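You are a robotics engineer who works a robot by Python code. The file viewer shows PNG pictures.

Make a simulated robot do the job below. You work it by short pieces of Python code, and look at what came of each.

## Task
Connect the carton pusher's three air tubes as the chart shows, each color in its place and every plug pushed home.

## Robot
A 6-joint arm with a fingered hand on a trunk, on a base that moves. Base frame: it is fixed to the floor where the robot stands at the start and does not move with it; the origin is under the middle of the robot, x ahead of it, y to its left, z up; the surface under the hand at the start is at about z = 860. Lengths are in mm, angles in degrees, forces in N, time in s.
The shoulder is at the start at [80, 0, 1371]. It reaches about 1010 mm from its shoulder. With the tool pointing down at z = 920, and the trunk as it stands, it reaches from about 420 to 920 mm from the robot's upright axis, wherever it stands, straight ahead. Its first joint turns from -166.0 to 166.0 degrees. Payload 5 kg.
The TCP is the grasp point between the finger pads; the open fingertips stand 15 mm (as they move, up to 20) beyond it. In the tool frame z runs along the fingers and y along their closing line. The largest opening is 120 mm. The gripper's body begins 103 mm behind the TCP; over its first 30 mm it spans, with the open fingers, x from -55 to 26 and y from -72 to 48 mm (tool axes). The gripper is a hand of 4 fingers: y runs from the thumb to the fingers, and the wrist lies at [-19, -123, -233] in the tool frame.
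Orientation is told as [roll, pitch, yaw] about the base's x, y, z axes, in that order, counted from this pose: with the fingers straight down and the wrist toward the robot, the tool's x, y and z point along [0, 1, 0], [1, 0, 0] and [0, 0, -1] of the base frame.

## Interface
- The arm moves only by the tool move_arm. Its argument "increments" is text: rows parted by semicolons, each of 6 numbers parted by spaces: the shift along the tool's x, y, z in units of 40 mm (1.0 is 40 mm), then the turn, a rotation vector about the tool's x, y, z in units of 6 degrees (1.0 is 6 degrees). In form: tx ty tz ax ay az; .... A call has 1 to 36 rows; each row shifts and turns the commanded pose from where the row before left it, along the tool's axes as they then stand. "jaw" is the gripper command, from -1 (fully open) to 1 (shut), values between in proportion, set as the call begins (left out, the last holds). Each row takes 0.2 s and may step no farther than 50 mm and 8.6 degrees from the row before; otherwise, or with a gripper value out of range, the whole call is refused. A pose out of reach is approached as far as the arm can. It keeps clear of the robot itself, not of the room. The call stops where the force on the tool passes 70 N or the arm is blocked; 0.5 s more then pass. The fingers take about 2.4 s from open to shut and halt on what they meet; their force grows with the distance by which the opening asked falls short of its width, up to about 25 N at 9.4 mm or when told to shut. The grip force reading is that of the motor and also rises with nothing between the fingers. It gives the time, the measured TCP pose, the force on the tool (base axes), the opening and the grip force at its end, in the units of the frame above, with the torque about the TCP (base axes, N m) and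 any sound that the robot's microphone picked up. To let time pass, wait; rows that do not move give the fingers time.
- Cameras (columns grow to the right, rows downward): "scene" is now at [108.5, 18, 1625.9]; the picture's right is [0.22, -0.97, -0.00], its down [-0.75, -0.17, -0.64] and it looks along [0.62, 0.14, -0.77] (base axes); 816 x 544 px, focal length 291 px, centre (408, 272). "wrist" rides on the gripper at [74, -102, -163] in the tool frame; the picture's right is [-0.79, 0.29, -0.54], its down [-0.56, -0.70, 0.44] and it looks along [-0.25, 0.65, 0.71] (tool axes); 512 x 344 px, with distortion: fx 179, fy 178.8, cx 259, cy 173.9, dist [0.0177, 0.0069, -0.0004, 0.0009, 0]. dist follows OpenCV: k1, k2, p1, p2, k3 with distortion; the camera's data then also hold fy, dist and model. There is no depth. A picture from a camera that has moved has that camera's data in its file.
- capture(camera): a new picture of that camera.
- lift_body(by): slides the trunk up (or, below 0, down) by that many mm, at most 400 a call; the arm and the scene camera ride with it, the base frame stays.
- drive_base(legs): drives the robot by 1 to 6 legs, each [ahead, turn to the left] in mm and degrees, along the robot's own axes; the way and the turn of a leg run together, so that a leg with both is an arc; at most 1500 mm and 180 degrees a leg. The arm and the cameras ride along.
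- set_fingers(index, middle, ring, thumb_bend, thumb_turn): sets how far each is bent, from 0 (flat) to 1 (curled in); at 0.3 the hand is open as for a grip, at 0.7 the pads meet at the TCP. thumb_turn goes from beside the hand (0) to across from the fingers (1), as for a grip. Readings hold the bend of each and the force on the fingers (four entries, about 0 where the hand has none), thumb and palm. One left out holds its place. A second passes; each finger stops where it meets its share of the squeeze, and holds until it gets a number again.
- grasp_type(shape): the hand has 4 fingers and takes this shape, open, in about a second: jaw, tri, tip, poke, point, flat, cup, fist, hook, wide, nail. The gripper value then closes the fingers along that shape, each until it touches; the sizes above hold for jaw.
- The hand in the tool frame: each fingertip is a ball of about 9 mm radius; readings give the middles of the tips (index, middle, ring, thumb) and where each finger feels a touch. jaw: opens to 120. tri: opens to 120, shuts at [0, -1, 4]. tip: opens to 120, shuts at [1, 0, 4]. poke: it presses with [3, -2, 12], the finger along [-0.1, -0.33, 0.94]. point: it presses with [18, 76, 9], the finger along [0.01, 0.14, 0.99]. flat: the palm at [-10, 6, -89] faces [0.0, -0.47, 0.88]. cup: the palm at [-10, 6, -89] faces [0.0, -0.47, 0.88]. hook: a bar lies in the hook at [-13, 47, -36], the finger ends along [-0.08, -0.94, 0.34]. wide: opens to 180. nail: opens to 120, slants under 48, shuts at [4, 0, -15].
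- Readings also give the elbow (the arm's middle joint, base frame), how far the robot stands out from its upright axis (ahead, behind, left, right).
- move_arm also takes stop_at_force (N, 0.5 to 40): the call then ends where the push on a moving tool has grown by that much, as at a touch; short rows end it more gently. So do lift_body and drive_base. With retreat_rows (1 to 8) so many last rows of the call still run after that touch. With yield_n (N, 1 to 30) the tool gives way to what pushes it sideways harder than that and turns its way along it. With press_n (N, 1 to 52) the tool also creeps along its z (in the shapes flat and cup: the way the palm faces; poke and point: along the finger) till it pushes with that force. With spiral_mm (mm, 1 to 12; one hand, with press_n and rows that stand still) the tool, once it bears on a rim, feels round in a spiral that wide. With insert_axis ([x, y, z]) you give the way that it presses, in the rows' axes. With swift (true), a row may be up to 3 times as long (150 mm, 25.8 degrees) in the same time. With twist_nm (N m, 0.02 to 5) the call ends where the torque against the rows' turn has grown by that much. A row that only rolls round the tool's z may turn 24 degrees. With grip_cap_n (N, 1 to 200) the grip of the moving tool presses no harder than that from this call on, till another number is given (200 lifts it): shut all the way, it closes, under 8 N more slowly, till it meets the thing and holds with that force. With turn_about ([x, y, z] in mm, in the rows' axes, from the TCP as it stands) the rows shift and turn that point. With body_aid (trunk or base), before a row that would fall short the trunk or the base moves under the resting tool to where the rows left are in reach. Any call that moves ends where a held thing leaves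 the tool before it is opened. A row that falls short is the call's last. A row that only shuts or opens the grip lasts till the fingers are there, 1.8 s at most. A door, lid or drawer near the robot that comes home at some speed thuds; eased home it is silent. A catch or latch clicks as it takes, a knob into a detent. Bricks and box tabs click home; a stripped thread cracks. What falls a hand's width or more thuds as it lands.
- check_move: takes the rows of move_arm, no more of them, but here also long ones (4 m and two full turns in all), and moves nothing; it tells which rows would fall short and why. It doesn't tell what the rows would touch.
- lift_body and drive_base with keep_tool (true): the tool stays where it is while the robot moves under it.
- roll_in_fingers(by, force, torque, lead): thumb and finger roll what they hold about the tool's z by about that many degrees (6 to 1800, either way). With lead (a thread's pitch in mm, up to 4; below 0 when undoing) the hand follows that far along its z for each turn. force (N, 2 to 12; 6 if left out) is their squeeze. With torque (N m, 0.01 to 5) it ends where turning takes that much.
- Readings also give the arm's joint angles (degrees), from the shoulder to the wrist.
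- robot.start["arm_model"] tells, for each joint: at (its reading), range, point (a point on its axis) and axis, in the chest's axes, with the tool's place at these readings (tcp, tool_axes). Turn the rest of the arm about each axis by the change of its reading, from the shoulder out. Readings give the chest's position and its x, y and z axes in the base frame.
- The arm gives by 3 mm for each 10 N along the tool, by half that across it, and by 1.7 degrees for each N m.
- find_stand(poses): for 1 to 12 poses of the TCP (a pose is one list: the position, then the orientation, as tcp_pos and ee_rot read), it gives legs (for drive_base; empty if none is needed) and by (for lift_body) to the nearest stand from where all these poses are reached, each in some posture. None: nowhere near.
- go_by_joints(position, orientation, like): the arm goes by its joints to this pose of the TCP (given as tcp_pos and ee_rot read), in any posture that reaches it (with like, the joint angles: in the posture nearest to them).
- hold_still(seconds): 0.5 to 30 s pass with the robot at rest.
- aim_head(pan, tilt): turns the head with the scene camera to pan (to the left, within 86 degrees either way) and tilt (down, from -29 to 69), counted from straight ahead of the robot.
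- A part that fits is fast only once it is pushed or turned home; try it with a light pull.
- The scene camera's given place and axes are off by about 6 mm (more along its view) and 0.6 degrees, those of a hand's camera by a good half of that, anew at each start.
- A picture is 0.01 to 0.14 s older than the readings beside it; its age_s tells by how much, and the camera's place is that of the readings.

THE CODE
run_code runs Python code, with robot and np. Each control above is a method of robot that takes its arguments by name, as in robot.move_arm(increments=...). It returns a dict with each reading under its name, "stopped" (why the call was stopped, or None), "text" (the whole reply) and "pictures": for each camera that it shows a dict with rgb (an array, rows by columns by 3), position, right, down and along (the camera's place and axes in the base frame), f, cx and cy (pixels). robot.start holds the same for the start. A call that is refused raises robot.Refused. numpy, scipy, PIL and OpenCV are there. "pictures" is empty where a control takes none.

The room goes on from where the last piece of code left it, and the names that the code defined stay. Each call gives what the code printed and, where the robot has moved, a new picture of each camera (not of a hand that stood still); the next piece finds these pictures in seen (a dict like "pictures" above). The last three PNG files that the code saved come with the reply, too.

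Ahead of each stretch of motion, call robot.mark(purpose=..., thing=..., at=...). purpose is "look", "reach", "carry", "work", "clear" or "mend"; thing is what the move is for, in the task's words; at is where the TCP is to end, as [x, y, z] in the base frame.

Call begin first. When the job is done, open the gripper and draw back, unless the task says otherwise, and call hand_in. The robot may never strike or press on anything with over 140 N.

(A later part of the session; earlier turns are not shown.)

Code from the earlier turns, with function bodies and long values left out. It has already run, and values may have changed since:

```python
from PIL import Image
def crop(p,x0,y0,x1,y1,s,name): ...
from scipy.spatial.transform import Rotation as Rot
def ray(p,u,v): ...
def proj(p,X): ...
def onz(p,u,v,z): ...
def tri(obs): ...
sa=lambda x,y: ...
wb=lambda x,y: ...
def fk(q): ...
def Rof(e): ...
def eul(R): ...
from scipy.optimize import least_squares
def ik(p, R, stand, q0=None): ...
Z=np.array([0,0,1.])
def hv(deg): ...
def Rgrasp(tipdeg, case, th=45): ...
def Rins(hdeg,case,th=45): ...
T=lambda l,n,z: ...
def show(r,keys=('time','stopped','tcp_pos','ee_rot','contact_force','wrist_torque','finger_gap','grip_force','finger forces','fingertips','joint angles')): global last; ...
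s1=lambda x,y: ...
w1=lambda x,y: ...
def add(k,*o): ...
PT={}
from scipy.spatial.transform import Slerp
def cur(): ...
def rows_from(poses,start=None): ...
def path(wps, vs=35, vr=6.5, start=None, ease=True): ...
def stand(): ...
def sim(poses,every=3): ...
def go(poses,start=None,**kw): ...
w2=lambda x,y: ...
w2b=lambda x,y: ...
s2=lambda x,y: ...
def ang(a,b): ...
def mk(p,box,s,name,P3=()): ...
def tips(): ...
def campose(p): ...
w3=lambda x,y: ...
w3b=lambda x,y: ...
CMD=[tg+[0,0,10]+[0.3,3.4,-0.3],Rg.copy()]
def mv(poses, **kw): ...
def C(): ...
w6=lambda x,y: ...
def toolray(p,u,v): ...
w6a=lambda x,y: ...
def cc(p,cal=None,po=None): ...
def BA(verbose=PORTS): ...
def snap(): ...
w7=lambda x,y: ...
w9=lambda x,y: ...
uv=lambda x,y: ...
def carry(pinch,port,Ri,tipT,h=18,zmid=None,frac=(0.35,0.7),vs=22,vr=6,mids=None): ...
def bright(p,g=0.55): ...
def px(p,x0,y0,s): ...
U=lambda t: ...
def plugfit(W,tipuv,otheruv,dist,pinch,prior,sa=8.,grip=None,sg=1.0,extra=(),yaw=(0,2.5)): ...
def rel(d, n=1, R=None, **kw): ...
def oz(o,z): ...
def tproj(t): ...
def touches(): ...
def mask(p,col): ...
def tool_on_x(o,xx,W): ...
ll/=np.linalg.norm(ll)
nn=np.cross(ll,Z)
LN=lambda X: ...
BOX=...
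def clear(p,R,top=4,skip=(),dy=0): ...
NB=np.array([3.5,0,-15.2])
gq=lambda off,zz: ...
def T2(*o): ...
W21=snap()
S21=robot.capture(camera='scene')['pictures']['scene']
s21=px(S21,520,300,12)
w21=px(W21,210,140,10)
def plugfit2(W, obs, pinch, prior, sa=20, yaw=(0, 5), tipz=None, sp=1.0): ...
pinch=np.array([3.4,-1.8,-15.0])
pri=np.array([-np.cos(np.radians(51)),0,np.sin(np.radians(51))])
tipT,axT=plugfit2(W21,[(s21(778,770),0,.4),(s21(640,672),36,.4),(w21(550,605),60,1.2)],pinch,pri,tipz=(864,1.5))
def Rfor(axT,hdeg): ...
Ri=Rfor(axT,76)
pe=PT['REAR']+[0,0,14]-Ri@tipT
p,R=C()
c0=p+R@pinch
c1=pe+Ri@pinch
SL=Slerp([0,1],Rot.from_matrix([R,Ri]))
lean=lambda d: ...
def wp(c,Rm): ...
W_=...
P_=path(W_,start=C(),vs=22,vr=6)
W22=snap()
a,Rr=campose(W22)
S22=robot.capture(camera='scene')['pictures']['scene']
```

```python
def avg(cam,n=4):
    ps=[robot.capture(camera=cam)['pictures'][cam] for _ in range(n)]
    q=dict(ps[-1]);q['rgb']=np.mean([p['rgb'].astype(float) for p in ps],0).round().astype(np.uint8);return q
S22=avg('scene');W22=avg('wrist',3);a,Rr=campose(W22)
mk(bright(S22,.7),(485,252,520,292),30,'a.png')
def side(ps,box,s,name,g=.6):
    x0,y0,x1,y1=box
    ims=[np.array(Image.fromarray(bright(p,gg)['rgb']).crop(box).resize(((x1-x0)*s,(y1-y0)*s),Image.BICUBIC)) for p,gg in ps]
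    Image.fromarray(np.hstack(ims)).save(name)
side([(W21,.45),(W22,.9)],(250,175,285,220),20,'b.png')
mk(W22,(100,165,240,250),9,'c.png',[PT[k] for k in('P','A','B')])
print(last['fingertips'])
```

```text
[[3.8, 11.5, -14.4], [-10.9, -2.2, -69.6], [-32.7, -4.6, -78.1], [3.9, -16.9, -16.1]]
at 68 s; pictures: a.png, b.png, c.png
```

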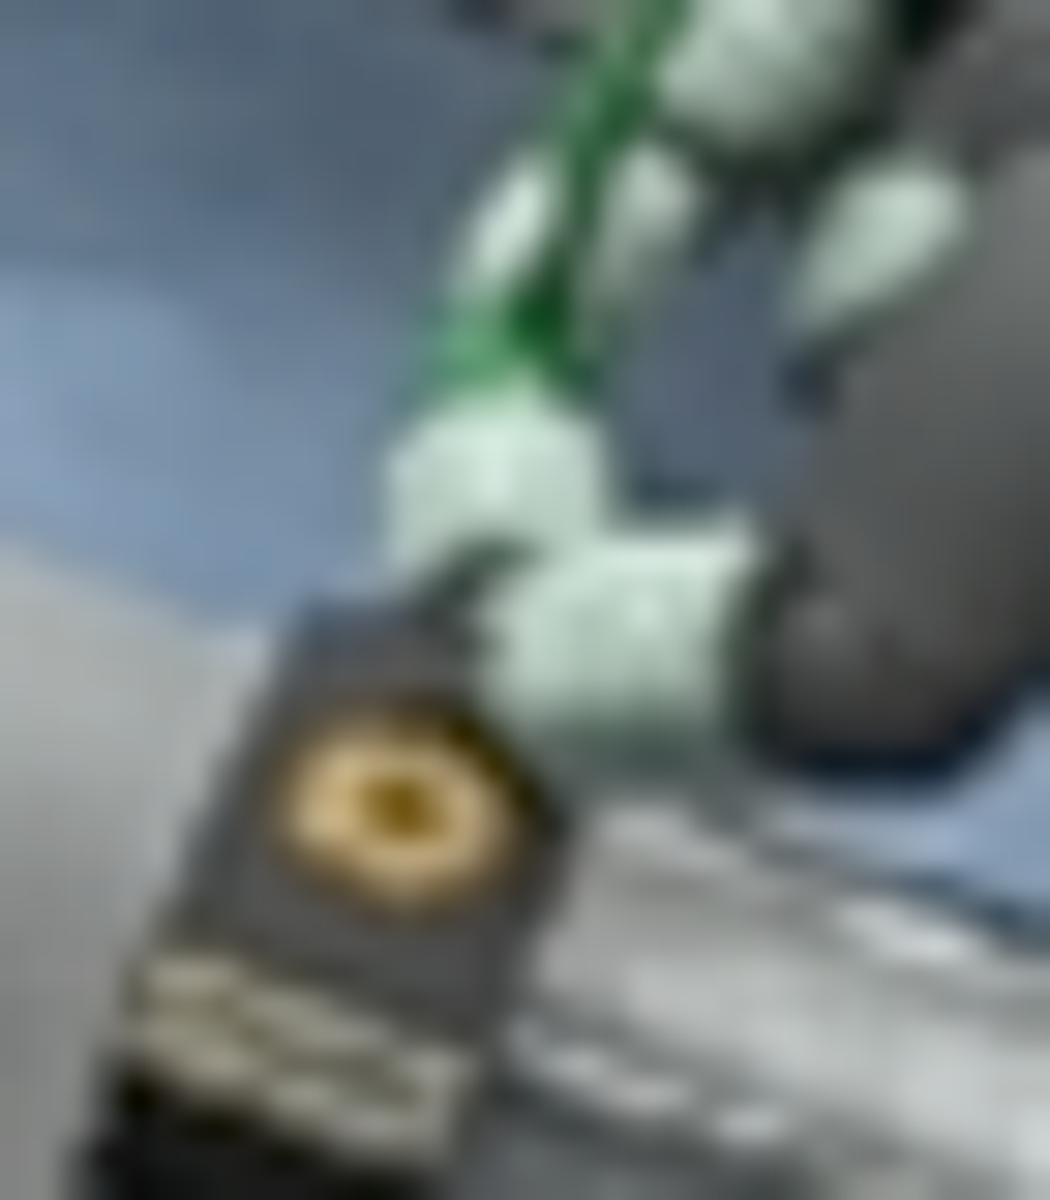

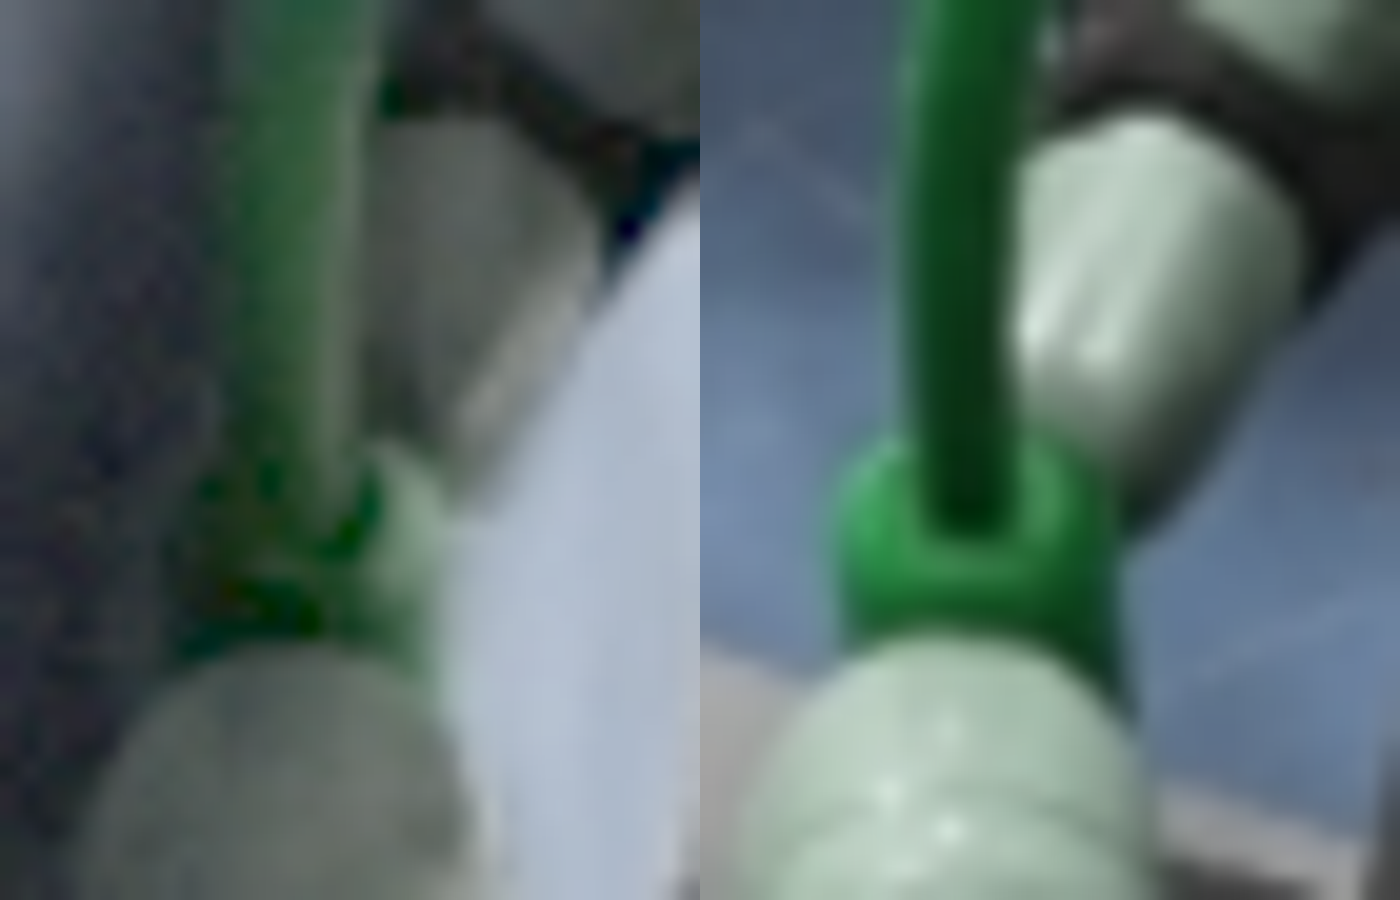

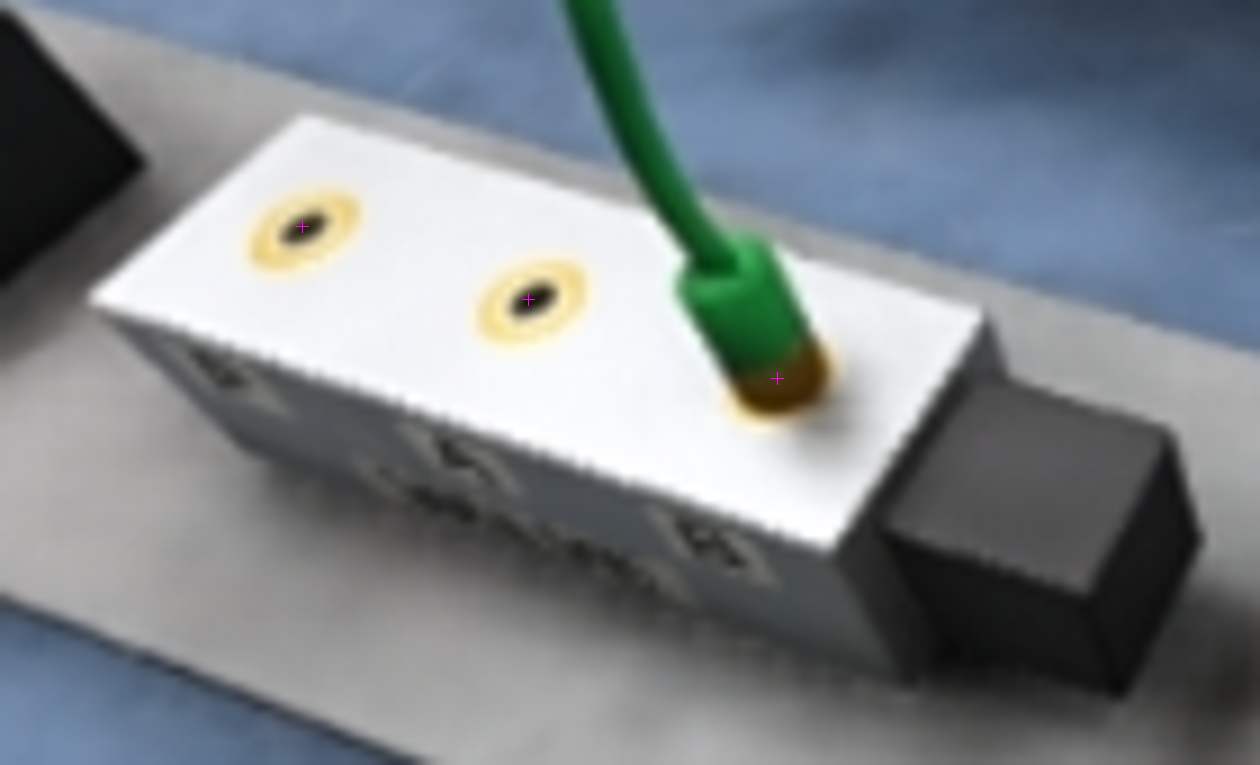

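```python
a,Rr=campose(W22);q=cc(W22)
pinch=np.array([3.4,-1.8,-15.0])+0.9*np.array([.75,0,.66])
def imgdir(th,yaw=0,case=-1,W=W22):
    a,Rr=campose(W);q=cc(W)
    u=np.array([case*np.cos(np.radians(th)),np.radians(yaw),np.sin(np.radians(th))])
    p1=proj(q,a+Rr@(pinch-9.6*u));p2=proj(q,a+Rr@(pinch+6*u))
    return np.degrees(np.arctan2(*(p2-p1))),(p1+.5-[250,175])*20
for th in (53.6,50,47,44,41): print(th,imgdir(th),imgdir(th,3)[0])
# edges of the green body, row by row
def edges(W,rows,x0,x1):
    im=W['rgb'].astype(float);g=(im[...,1]-0.5*(im[...,0]+im[...,2]))/(im.sum(2)/3+10)
    out=[]
    for v in rows:
        s=g[v,x0:x1];out.append((v,np.round(s,2)))
    return out
with np.printoptions(precision=2,linewidth=200):
    for v,s in edges(W22,range(190,212),254,275): print(v,s)
```

```text
53.6 (np.float64(1.176656234575794), array([313.2, 516.9])) 2.8119868955895475
50 (np.float64(7.165961452919236), array([301.6, 514.5])) 9.206168018086137
47 (np.float64(11.862701335138674), array([292. , 512.8])) 14.169053052828108
44 (np.float64(16.277287646212194), array([282.5, 511.5])) 18.78906282725515
41 (np.float64(20.40870438545266), array([273.1, 510.5])) 23.072220733923995
190 [-0.03 -0.02 -0.03 -0.01  0.04  0.14  0.42  0.86  0.99  0.93  0.68  0.2   0.07  0.06  0.07  0.07  0.07  0.08  0.1   0.12  0.13]
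191 [-0.02 -0.03 -0.03 -0.01  0.03  0.13  0.39  0.86  0.99  0.91  0.66  0.18  0.07  0.06  0.07  0.08  0.08  0.09  0.11  0.13  0.14]
192 [-0.02 -0.02 -0.02 -0.01  0.02  0.11  0.37  0.8   1.02  0.94  0.66  0.2   0.08  0.07  0.08  0.08  0.07  0.09  0.11  0.13  0.15]
193 [-0.02 -0.03 -0.02 -0.02  0.01  0.1   0.34  0.8   0.95  0.94  0.69  0.25  0.11  0.1   0.1   0.09  0.09  0.1   0.13  0.14  0.15]
194 [-0.02 -0.02 -0.02 -0.02  0.01  0.1   0.32  0.75  1.01  0.92  0.75  0.33  0.16  0.13  0.12  0.11  0.11  0.12  0.14  0.15  0.15]
195 [-0.02 -0.02 -0.02  0.    0.03  0.13  0.34  0.73  0.98  0.94  0.77  0.44  0.24  0.2   0.16  0.14  0.13  0.14  0.15  0.17  0.16]
196 [-0.02 -0.02 -0.01  0.03  0.12  0.22  0.41  0.8   0.98  0.94  0.88  0.64  0.41  0.36  0.27  0.2   0.16  0.15  0.16  0.16  0.14]
197 [-0.03 -0.02  0.03  0.14  0.26  0.35  0.51  0.9   1.11  1.01  1.    0.76  0.51  0.56  0.5   0.34  0.22  0.19  0.15  0.17  0.14]
198 [-0.03 -0.    0.1   0.26  0.41  0.61  0.71  0.95  1.07  0.98  1.06  0.87  0.59  0.6   0.71  0.58  0.37  0.26  0.2   0.15  0.09]
199 [-0.02  0.03  0.18  0.38  0.59  0.75  0.74  0.96  1.15  1.05  1.14  0.93  0.66  0.64  0.78  0.81  0.52  0.38  0.23  0.1   0.03]
200 [-0.02  0.05  0.24  0.51  0.74  0.8   0.72  0.95  1.35  1.29  1.33  0.97  0.67  0.66  0.86  0.92  0.6   0.5   0.19  0.05  0.01]
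201 [-0.01  0.08  0.28  0.6   0.79  0.89  0.76  0.88  1.1   1.21  1.18  0.91  0.71  0.74  1.    0.99  0.63  0.39  0.09  0.02 -0.  ]
202 [-0.01  0.07  0.28  0.63  0.88  0.94  0.79  0.76  0.74  0.76  0.82  0.86  0.88  0.91  1.07  0.97  0.57  0.19  0.04 -0.   -0.01]
203 [-0.01  0.06  0.24  0.62  0.91  0.97  0.88  0.79  0.73  0.76  0.78  0.82  0.9   1.02  1.04  0.89  0.46  0.12  0.02 -0.01 -0.02]
204 [-0.01  0.04  0.19  0.58  0.92  1.03  1.03  1.    0.97  1.    1.    0.99  0.98  1.05  1.09  0.91  0.43  0.1   0.01 -0.01 -0.02]
205 [-0.02  0.02  0.15  0.46  0.87  1.01  0.96  0.94  0.98  1.01  1.04  1.04  0.98  1.08  1.06  0.88  0.41  0.1   0.01 -0.02 -0.02]
206 [-0.02  0.01  0.1   0.34  0.59  0.59  0.47  0.41  0.43  0.49  0.53  0.6   0.73  0.95  1.    0.8   0.42  0.11  0.02 -0.02 -0.03]
207 [-0.03 -0.    0.07  0.19  0.24  0.2   0.18  0.16  0.17  0.19  0.2   0.22  0.27  0.41  0.75  0.81  0.43  0.1   0.02 -0.02 -0.02]
208 [-0.    0.01  0.06  0.09  0.11  0.11  0.12  0.11  0.12  0.12  0.13  0.14  0.14  0.16  0.29  0.51  0.42  0.11  0.02 -0.02 -0.02]
209 [ 0.02  0.04  0.05  0.07  0.09  0.1   0.1   0.1   0.11  0.11  0.12  0.12  0.13  0.13  0.15  0.21  0.3   0.11  0.02 -0.02 -0.03]
210 [ 0.03  0.05  0.07  0.08  0.09  0.1   0.09  0.09  0.1   0.11  0.12  0.12  0.12  0.12  0.12  0.13  0.16  0.12  0.02 -0.02 -0.02]
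211 [ 0.05  0.07  0.09  0.09  0.09  0.09  0.09  0.09  0.09  0.1   0.11  0.11  0.12  0.12  0.12  0.12  0.11  0.09  0.02 -0.02 -0.03]
at 68 s; pictures: none, as the robot has not moved
```

```python
w22=px(W22,100,165,9)
add('P',w22(304,229));add('A',w22(532,300))
robot.mark(purpose='work',thing='green plug into port REAR',at=list(CMD[0]-[0,0,42]))
p,R=C()
P_=[(p+[0,0,-3],R),(p+[0,0,-6],R)]+[(p+[0,0,-7.5-1.5*i],R) for i in range(13)]
r=mv(P_,stop_at_force=4)
W23=snap();a,Rr=campose(W23);print(a+Rr@tipT-PT['REAR'],touches())
S23=avg('scene',2)
mk(bright(S23,.7),(485,252,520,292),25,'a.png')
side([(W22,.9),(W23,.9)],(250,175,285,220),20,'b.png')
```

```text
{'time': 70.2, 'stopped': "stopped in row 10: the force on the tool changed by as much as was asked; the commanded pose now lies on the row's line, as far along as the tool got", 'tcp_pos': [916.8, 39.7, 953.8], 'ee_rot': [36.4, -0.8, -13.1], 'contact_force': [1.4, -0.2, 0.1], 'wrist_torque': [-0.02, -0.03, 0.01], 'finger_gap': 6.7, 'grip_force': 25.1, 'finger forces': [22.1, 0.0, 0.0, 0.1, 21.2, 0.0], 'fingertips': [[3.8, 11.5, -14.4], [-10.9, -2.2, -69.6], [-32.7, -4.6, -78.1], [4.6, -17.0, -16.1]], 'joint angles': [25.9, 26.0, 0.0, 88.7, 37.7, -80.0, 4.1]}
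   err [ 0.3  0.3 10.1] [-0.1 -0.3  0.2]
[-0.   0.5 -0.9] [[1.9, 5.8, -9.4], None, None, [3.5, -9.9, -10.9]]
at 70 s; pictures: scene, wrist, a.png, b.png
```

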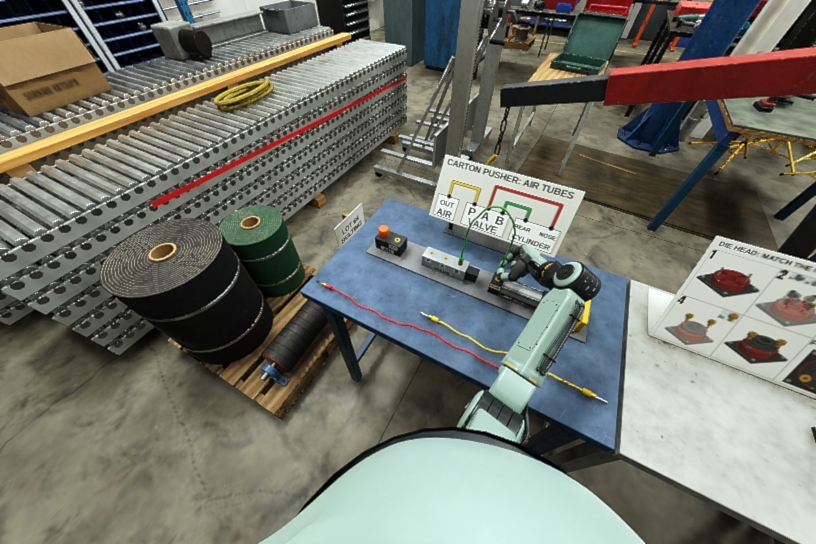

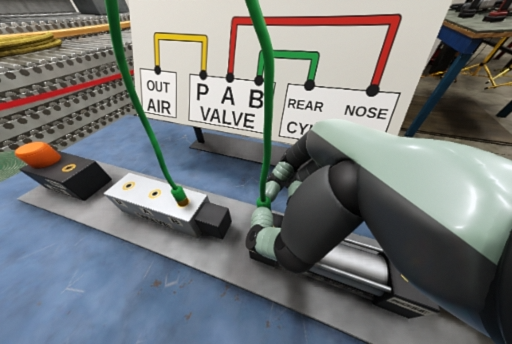

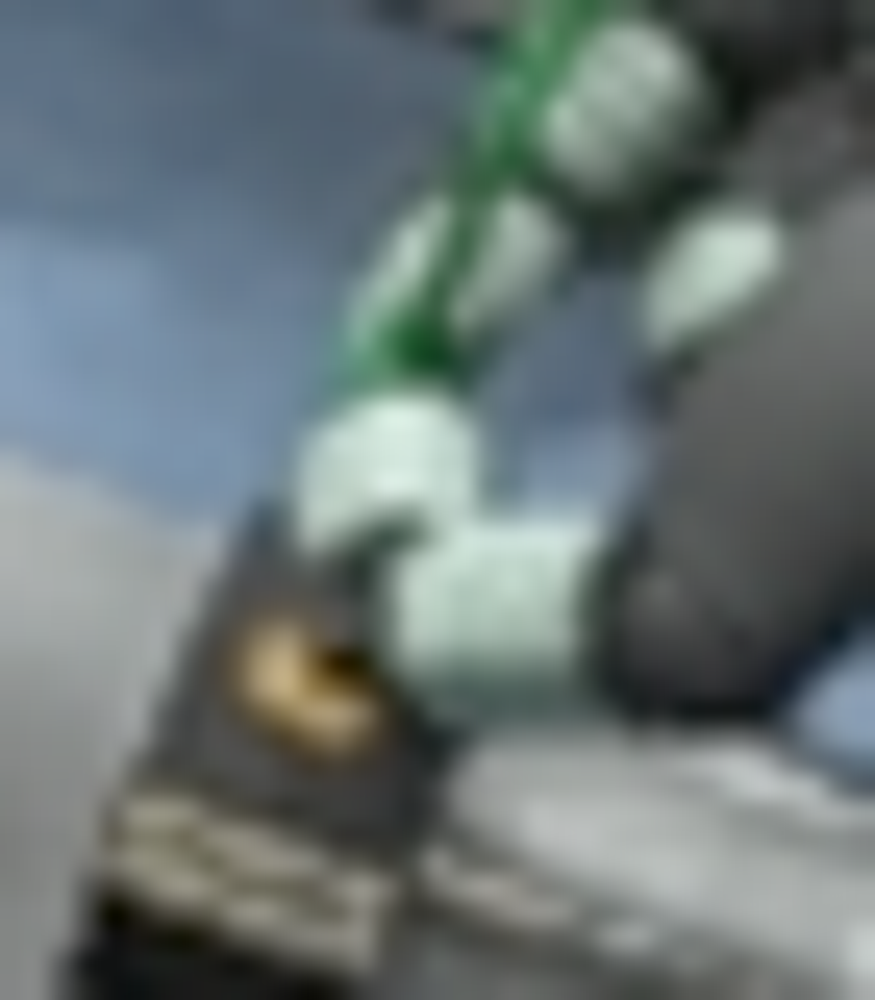

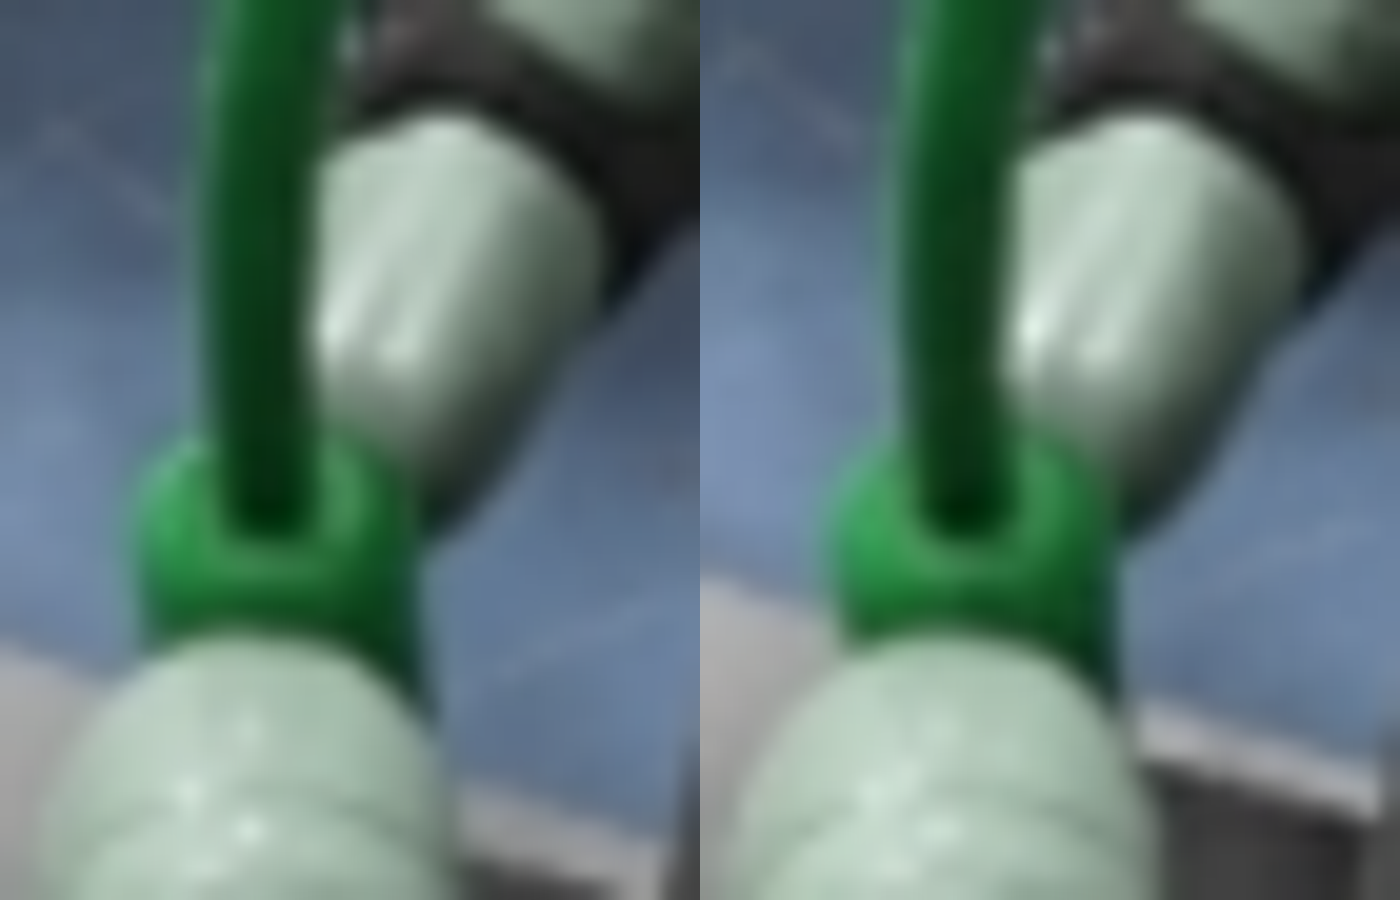

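```python
p,R=C()
r=mv([(p,R)]*4,press_n=8,spiral_mm=4,insert_axis=list(R.T@-Z))
print(r['text'])
W24=snap();a,Rr=campose(W24);print(a+Rr@tipT-PT['REAR'],touches())
S24=avg('scene',2)
mk(bright(S24,.7),(485,252,520,292),25,'a.png')
side([(W23,.9),(W24,.9)],(250,175,285,220),20,'b.png')
```

```text
{'time': 73.1, 'stopped': 'stopped in row 4: it sank and bears again, or is held from two sides; the commanded pose is now the measured one', 'tcp_pos': [918.4, 37.7, 943.7], 'ee_rot': [36.2, -1.7, -13.0], 'contact_force': [-1.3, -1.0, 1.5], 'wrist_torque': [0.03, 0.0, -0.01], 'finger_gap': 6.8, 'grip_force': 25.1, 'finger forces': [22.6, 0.0, 0.0, 0.0, 23.7, 0.0], 'fingertips': [[4.7, 11.3, -15.3], [-10.9, -2.2, -69.6], [-32.7, -4.6, -78.1], [4.6, -17.0, -16.1]], 'joint angles': [26.0, 25.5, 0.0, 87.5, 38.1, -78.0, 2.3]}
   >> stopped in row 4: it sank and bears again, or is held from two sides; the commanded pose is now the measured one
   err [  1.6  -2.  -10.1] [-0.4 -0.8  0.1]
time: 73.1
tcp_pos: [918.4, 37.7, 943.7]
ee_rot: [36.2, -1.7, -13.0]
contact_force: [-1.3, -1.0, 1.5]
mean force: [1.23, -1.43, 3.32]
wrist_torque: [0.03, 0.0, -0.01]
finger_gap: 6.8
grip_force: 25.1
shape: nail
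bend: [0.74, 1.0, 1.0, 0.48, 1.0]
finger forces: [22.6, 0.0, 0.0, 0.0, 23.7, 0.0]
fingertips: [[4.7, 11.3, -15.3], [-10.9, -2.2, -69.6], [-32.7, -4.6, -78.1], [4.6, -17.0, -16.1]]
touch: [[1.9, 5.3, -10.0], -, -, [3.0, -9.9, -10.2]]
joint angles: [26.0, 25.5, 0.0, 87.5, 38.1, -78.0, 2.3]
elbow: [464.7, 64.4, 1019.8]
joints allow a turn about the tool's z of: [90.0, -80.0]
the tool went since the first touch: [1.3, -1.7, -8.7]
trunk travel left (down, up): [-650.0, 190.0]
robot x, y, heading: [200.8, 159.3, -0.6]
stands out: [781.0, 296.0, 338.0, 338.0]
chest position: [198.2, 160.7, 1370.0]
chest axes: [[0.9999, -0.0113, 0.0002], [0.0113, 0.9999, 0.0003], [-0.0002, -0.0003, 1.0]]
head pan, tilt: [13.0, 50.4]
stopped in row 4: it sank and bears again, or is held from two sides; the commanded pose is now the measured one
[  2.5  -2.2 -11.9] [[1.9, 5.3, -10.0], None, None, [3.0, -9.9, -10.2]]
at 73 s; pictures: scene, wrist, a.png, b.png
```

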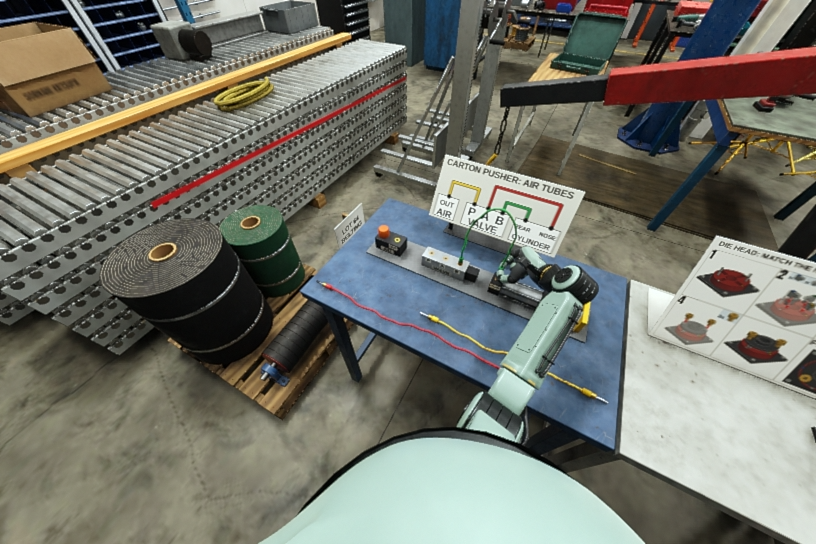

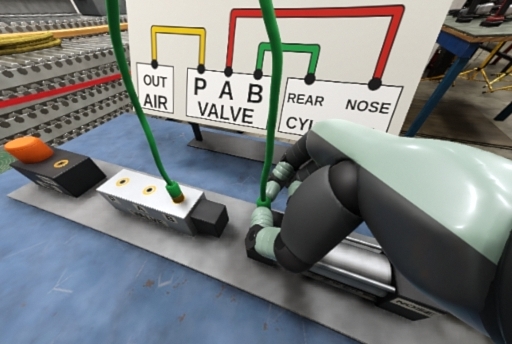

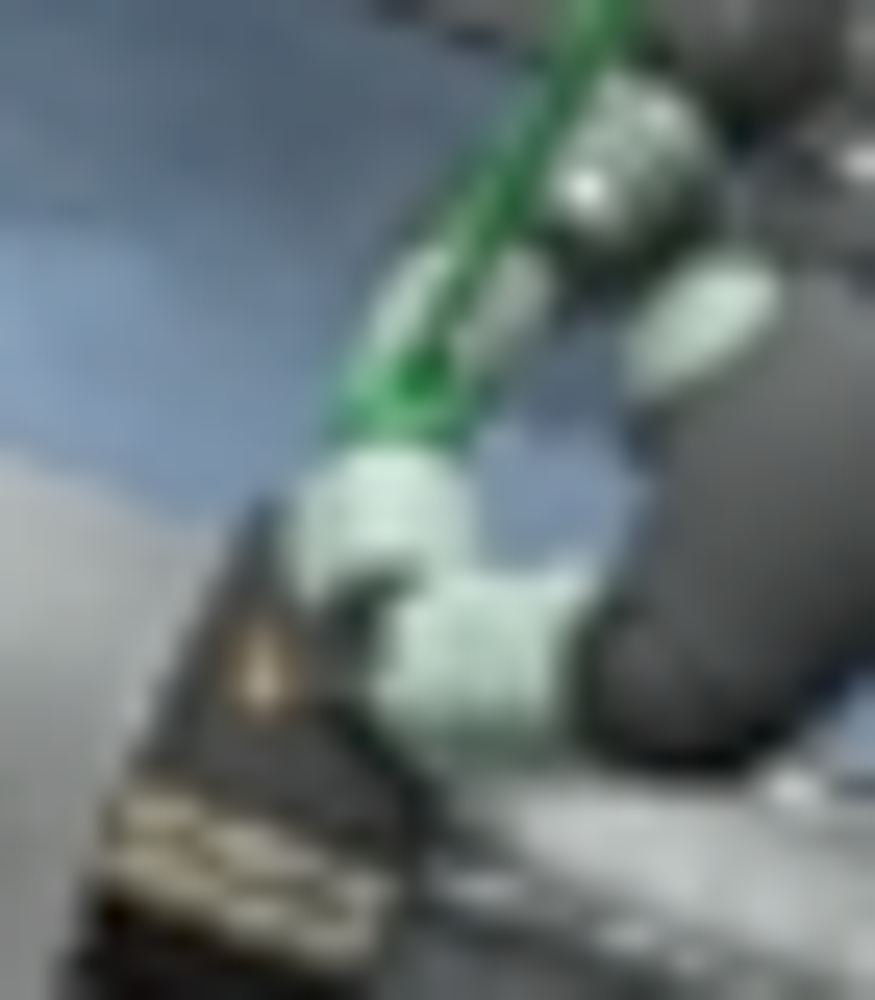

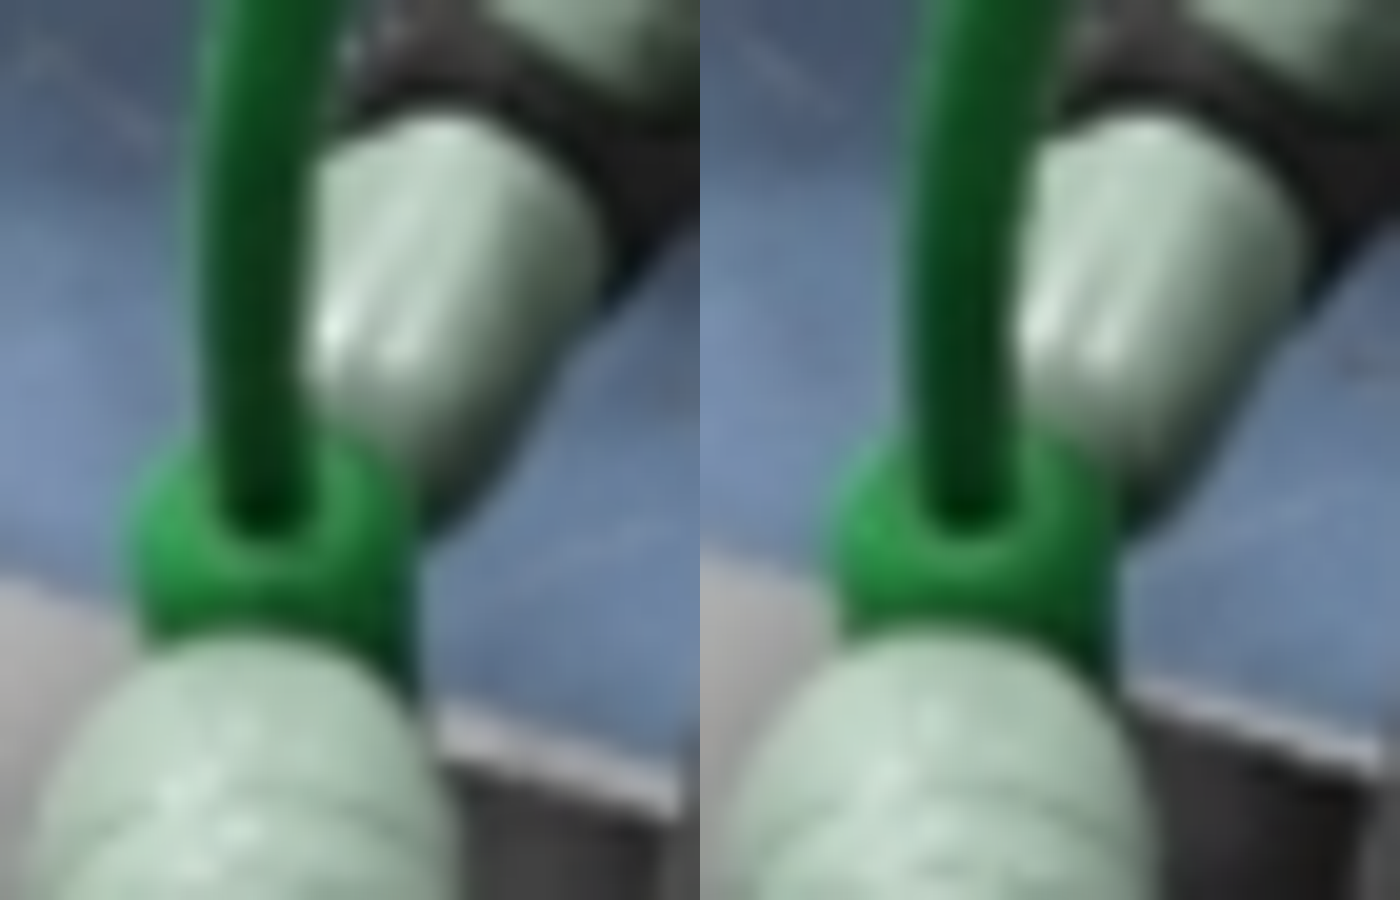

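```python
print(a+Rr@pinch-PT['REAR'])
p,R=C();d=np.array([-1,0.3,0])
r=mv([(p+d*.5,R)]+[(p+d,R)]*10,press_n=24,insert_axis=list(R.T@-Z))
W25=snap();a,Rr=campose(W25);print(a+Rr@pinch-PT['REAR'],touches(),clear(a,Rr,dy=-8))
side([(W24,.9),(W25,.9)],(240,170,300,250),11,'b.png')
```

```text
[ 1.6 -1.1 38.4]
{'time': 75.5, 'stopped': None, 'tcp_pos': [918.4, 35.7, 923.2], 'ee_rot': [36.1, -2.2, -13.1], 'contact_force': [-2.2, -0.9, 23.0], 'wrist_torque': [-0.01, 0.14, 0.03], 'finger_gap': 9.5, 'grip_force': 24.3, 'finger forces': [29.3, 0.0, 0.0, 0.1, 29.1, 0.1], 'fingertips': [[7.4, 11.3, -15.0], [-10.9, -2.2, -69.6], [-32.7, -4.6, -78.1], [4.4, -16.9, -17.7]], 'joint angles': [26.2, 24.6, 0.0, 84.7, 38.9, -74.8, -0.4]}
   >> heard: snap
   err [  1.   -2.3 -20.5] [-0.2 -0.5 -0.1]
[ 1.5 -2.  19.2] [[4.0, 4.4, -10.7], None, None, [0.7, -10.0, -9.6]] [(7.1, 'th tip', 'rear'), (9.3, 'ring mid', 'barrel'), (9.4, 'th prox', 'rear'), (11.2, 'idx tip', 'rear')]
at 76 s; pictures: scene, wrist, b.png
```

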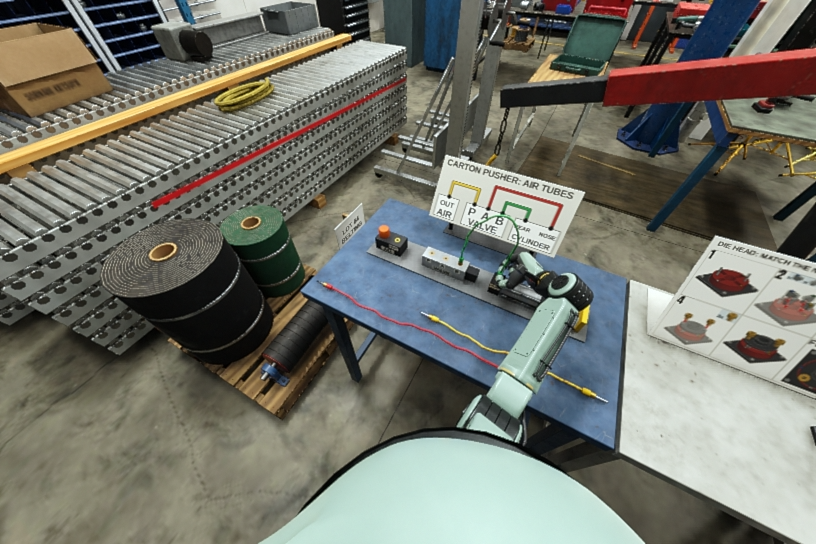

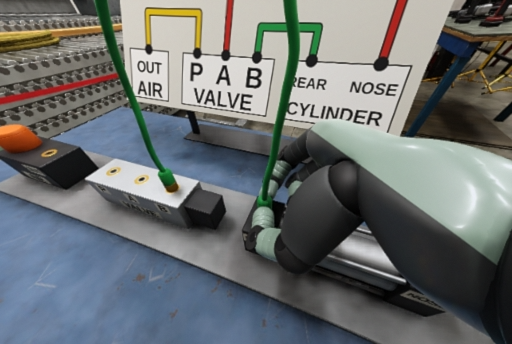

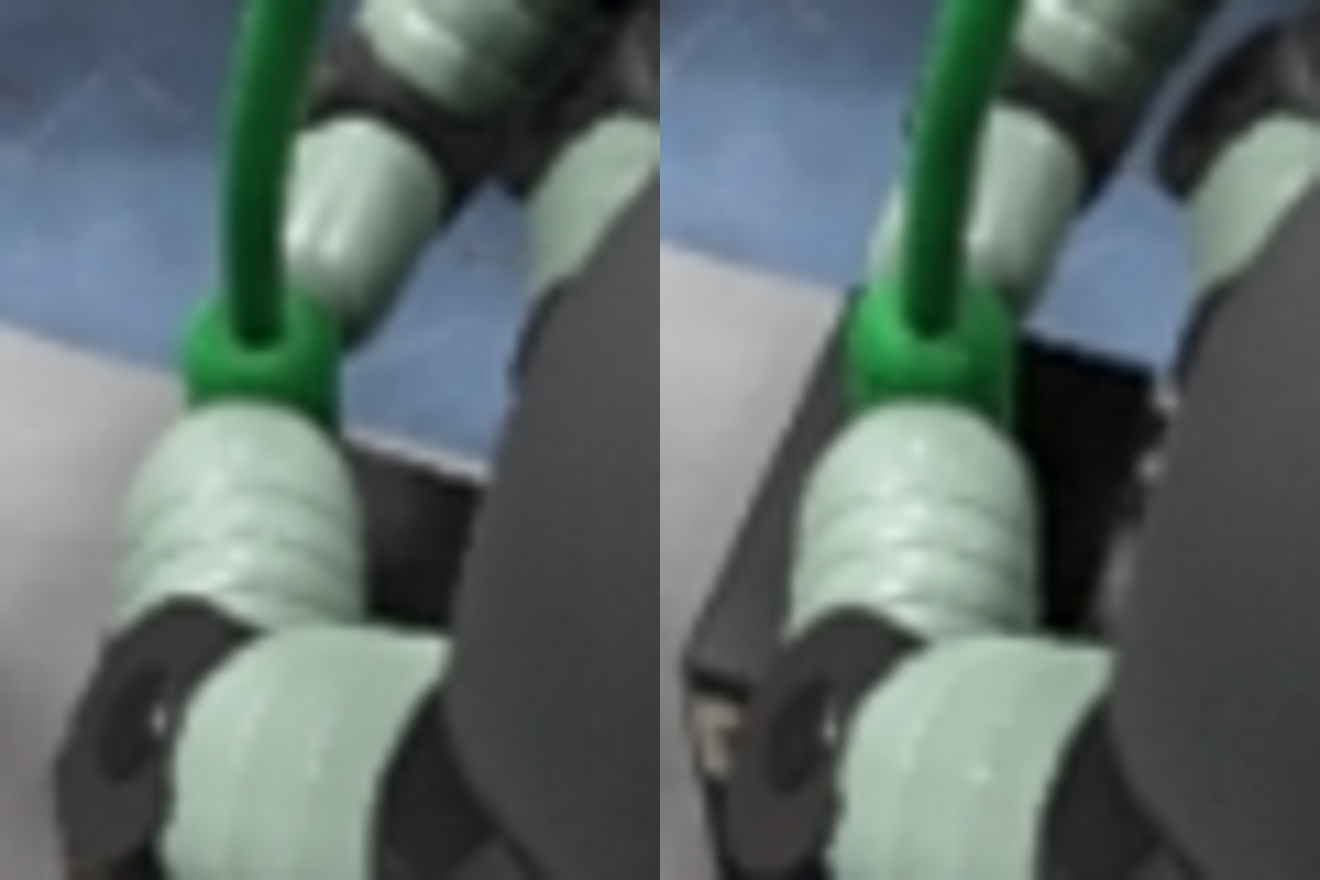

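```python
r=rel([0,0,12],4,R=Rr)
f=r['contact_force'][2];d=float(np.clip((f+5.5)/1.7,2,8));print(d)
r=rel([0,0,d],4,R=Rr)
W26=snap();a,Rr=campose(W26);print(a+Rr@pinch-PT['REAR'])
S26=avg('scene',3)
mk(S26,(300,262,370,312),16,'a.png',[PT['rL tip'],PT['rL body']])
```

```text
{'time': 76.7, 'stopped': None, 'tcp_pos': [918.3, 36.4, 924.2], 'ee_rot': [36.1, -1.6, -13.1], 'contact_force': [-4.5, -2.0, 4.5], 'wrist_torque': [0.04, 0.04, -0.01], 'finger_gap': 7.9, 'grip_force': 25.1, 'finger forces': [20.8, 0.0, 0.0, 0.1, 25.2, 0.1], 'fingertips': [[7.4, 11.3, -15.0], [-10.9, -2.2, -69.6], [-32.7, -4.6, -78.1], [3.5, -16.6, -16.8]], 'joint angles': [26.1, 24.8, 0.0, 85.1, 38.5, -75.6, 0.4]}
5.882352941176471
{'time': 77.7, 'stopped': None, 'tcp_pos': [918.5, 36.8, 924.3], 'ee_rot': [36.1, -1.4, -13.1], 'contact_force': [-2.5, -3.0, -4.2], 'wrist_torque': [0.1, 0.03, -0.06], 'finger_gap': 6.8, 'grip_force': 24.6, 'finger forces': [19.6, 0.0, 0.0, 0.1, 21.9, 0.1], 'fingertips': [[7.8, 10.9, -14.0], [-10.9, -2.2, -69.6], [-32.7, -4.6, -78.1], [1.9, -16.2, -16.8]], 'joint angles': [26.1, 24.7, 0.0, 85.6, 38.4, -76.1, 0.8]}
[ 0.8 -2.6 19.2]
at 78 s; pictures: scene, wrist, a.png
```

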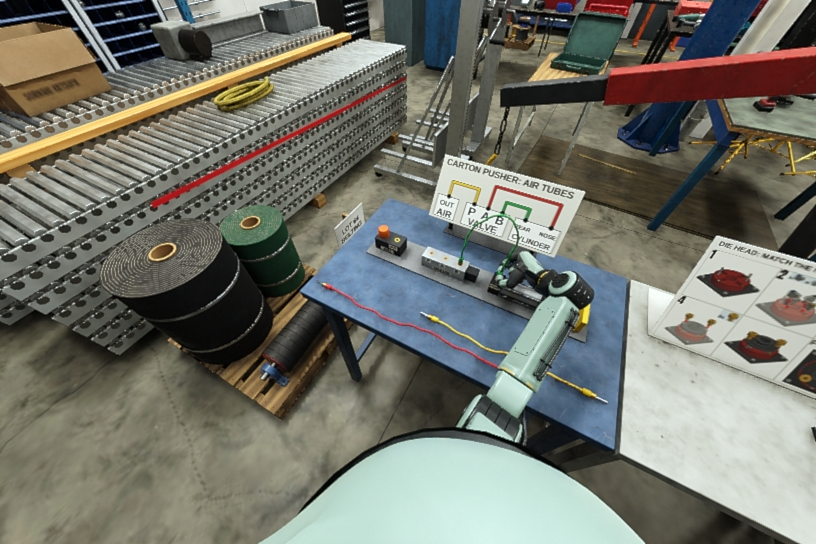

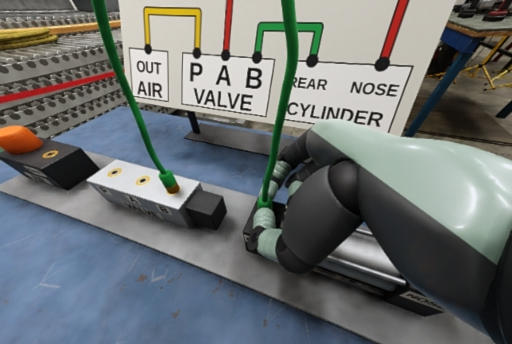

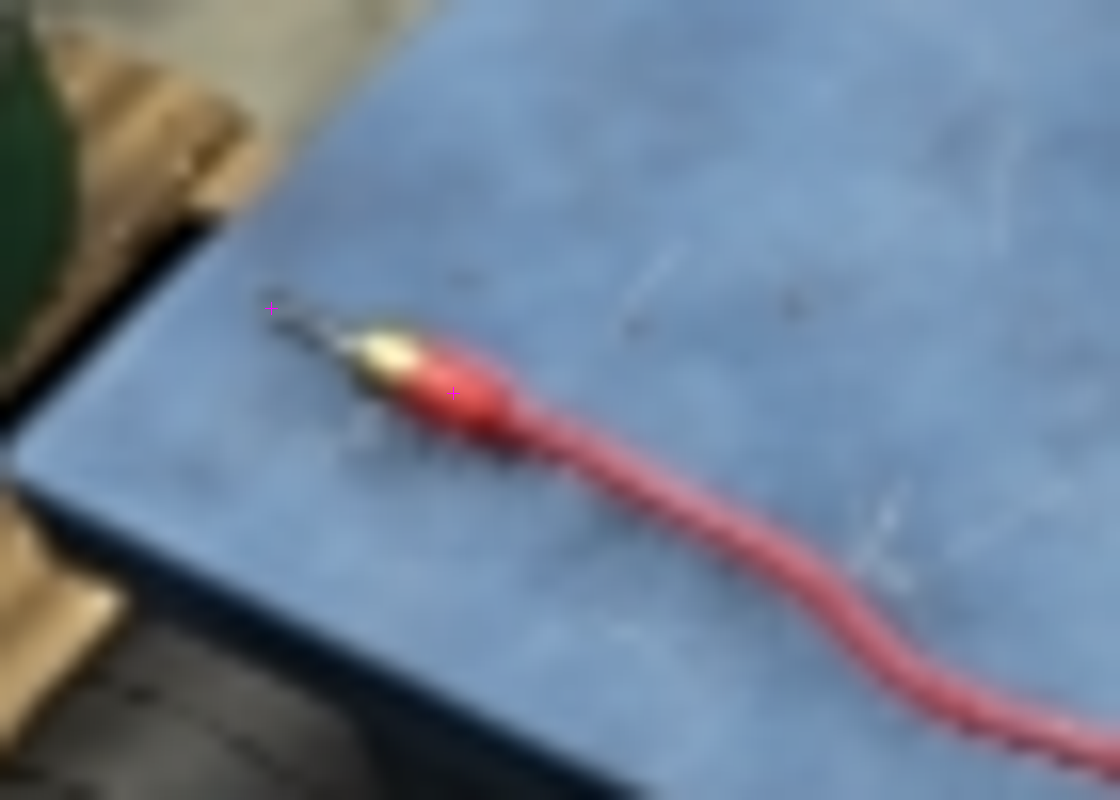

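```python
s26=px(S26,300,262,16)
rb=oz(s26(455,388),868);rt=oz(s26(262,303),868);print(rb,rt,np.linalg.norm(rt-rb))
azi=np.degrees(np.arctan2(*(rt-rb)[[1,0]]));print(azi,LN(rb))
BOX['plugREAR']=([-183,-167],[-8,8],[919,950]);BOX['loopG']=([-195,-35],[-20,20],[975,1140])
Rg=Rgrasp(azi,1,4)
pre=rb-hv(azi)*8+[0,0,38]-Rg@NB
CMD[0]=a+[1,1.3,2.6];CMD[1]=Rr
p,R=C();p0_=a+[0,0,0.5]
ret=p0_-R[:,2]*38-ll*8
SL=Slerp([0,1],Rot.from_matrix([R,Rg]))
P_=path([(ret,R),(np.array([835,5,985.]),SL(.15).as_matrix()),(np.array([770,130,990.]),SL(.5).as_matrix()),(np.array([785,430,945.]),SL(.92).as_matrix()),(pre,Rg)],start=(p0_,R),vs=36)
for p_,R_ in P_[:9]: print(LN(p_+R_@NB),clear(p_,R_,2))
sim(P_,4)
```

```text
[808.3 552.8 868. ] [820.  599.4 868. ] 48.099900370137306
75.8619219370172 [ 294.6 -244.1  868. ]
[-193.2    6.   952.5] [(4.0, 'th tip', 'plugREAR'), (10.6, 'th tip', 'loopG')]
[-209.5    0.6  973.5] [(4.5, 'idx tip', 'loopG'), (5.0, 'th tip', 'loopG')]
[-218.9  -30.   989.7] [(13.2, 'idx tip', 'loopG'), (15.3, 'idx mid', 'loopG')]
[-228.7  -64.2  999.3] [(25.6, 'idx mid', 'loopG'), (27.5, 'idx tip', 'loopG')]
[-225.1  -88.1 1001.8] [(30.3, 'idx prox', 'loopG'), (31.2, 'idx mid', 'loopG')]
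[-202.4 -116.  1003.6] [(33.8, 'idx prox', 'loopG'), (34.8, 'idx mid', 'loopG')]
[-169.1 -142.4 1004.8] [(57.3, 'idx prox', 'loopG'), (58.3, 'idx mid', 'loopG')]
[-133.9 -161.1 1005.4] [(76.1, 'idx prox', 'loopG'), (77.1, 'idx mid', 'loopG')]
[-102.4 -170.4 1005.1] [(85.4, 'idx prox', 'loopG'), (86.4, 'idx mid', 'loopG')]
0 [915.8  20.8 938.2] [ 27.7  25.9  85.8  39.1 -78.2   0.3] 0.0 elb [ 466.8   57.  1022. ] wr [ 757.3  -99.6 1111.7]
4 [816.1  14.4 986.8] [ 31.6  18.1 110.6  34.6 -94.3   4.2] 0.0 elb [418.2  70.8 996.6] wr [ 663.2  -83.1 1178.9]
8 [770.1 152.4 989.6] [ 10.5   8.4 129.8  13.7 -98.4  15.7] 0.0 elb [376.  139.  974.4] wr [ 626.4   90.  1202.2]
12 [774.8 287.6 975.2] [-14.7   9.7 126.9  -7.2 -97.9  28.7] 0.0 elb [383.5 184.  976.7] wr [ 637.1  247.9 1197.1]
16 [784.3 421.8 947.1] [-34.2  17.3 111.2 -22.5 -96.8  40.8] 0.0 elb [411.4 245.2 994.2] wr [ 653.   405.5 1175.7]
20 [803.7 533.9 895.8] [-43.7  26.4  87.5 -28.3 -88.9  52.8] 0.0 elb [ 437.3  305.5 1024.1] wr [ 675.5  528.5 1126.7]
21 [805.7 542.7 890.6] [-44.3  27.4  85.1 -28.7 -88.   53.9] 0.0 elb [ 439.9  310.9 1027.7] wr [ 677.7  538.1 1121.6]
at 78 s; pictures: none, as the robot has not moved
```

```python
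robot.mark(purpose='clear',thing='green plug in port REAR',at=list(ret))
r=mv([(p0_,R)]*3,jaw=0.5)
robot.mark(purpose='reach',thing='red tube, left plug',at=list(rb-Rg@NB))
r=mv(P_,jaw=0.5)
W27=snap();a,Rr=campose(W27);print(a-CMD[0])
S27=avg('scene',2)
mk(bright(W27,.8),(180,150,320,270),9,'a.png',[rb,rt])
mk(S27,(420,190,570,320),8,'b.png',[PT['REAR']])
```

```text
{'time': 78.8, 'stopped': None, 'tcp_pos': [918.1, 36.5, 923.8], 'ee_rot': [36.0, -1.7, -13.0], 'contact_force': [0.4, 0.3, -1.0], 'wrist_torque': [0.0, -0.01, -0.03], 'finger_gap': 26.2, 'grip_force': 0.1, 'finger forces': [0.0, 0.0, 0.0, 0.0, 0.0, 0.1], 'fingertips': [[5.3, 21.9, -15.3], [-11.2, -3.3, -64.0], [-32.9, -7.4, -74.2], [2.8, -26.6, -15.0]], 'joint angles': [26.2, 24.8, 0.0, 85.4, 38.5, -75.8, 0.4]}
   err [ 0.7  0.2 -0.7] [-0.1 -0.2 -0. ]
{'time': 83.6, 'stopped': None, 'tcp_pos': [807.8, 545.4, 889.6], 'ee_rot': [4.1, -0.4, -14.4], 'contact_force': [0.5, 0.2, -0.2], 'wrist_torque': [-0.01, -0.03, -0.02], 'finger_gap': 30.5, 'grip_force': 0.1, 'finger forces': [0.0, 0.1, 0.1, 0.1, 0.0, 0.1], 'fingertips': [[3.2, 24.2, -14.3], [-11.2, -4.6, -56.0], [-33.0, -8.1, -65.0], [3.4, -25.3, -15.5]], 'joint angles': [-44.4, 27.6, 0.0, 84.6, -29.2, -87.6, 54.3]}
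   err [ 2.1  2.7 -1. ] [-0.  -0.4 -0.3]
[ 0.5  1.4 -0.9]
at 84 s; pictures: scene, wrist, a.png, b.png
```

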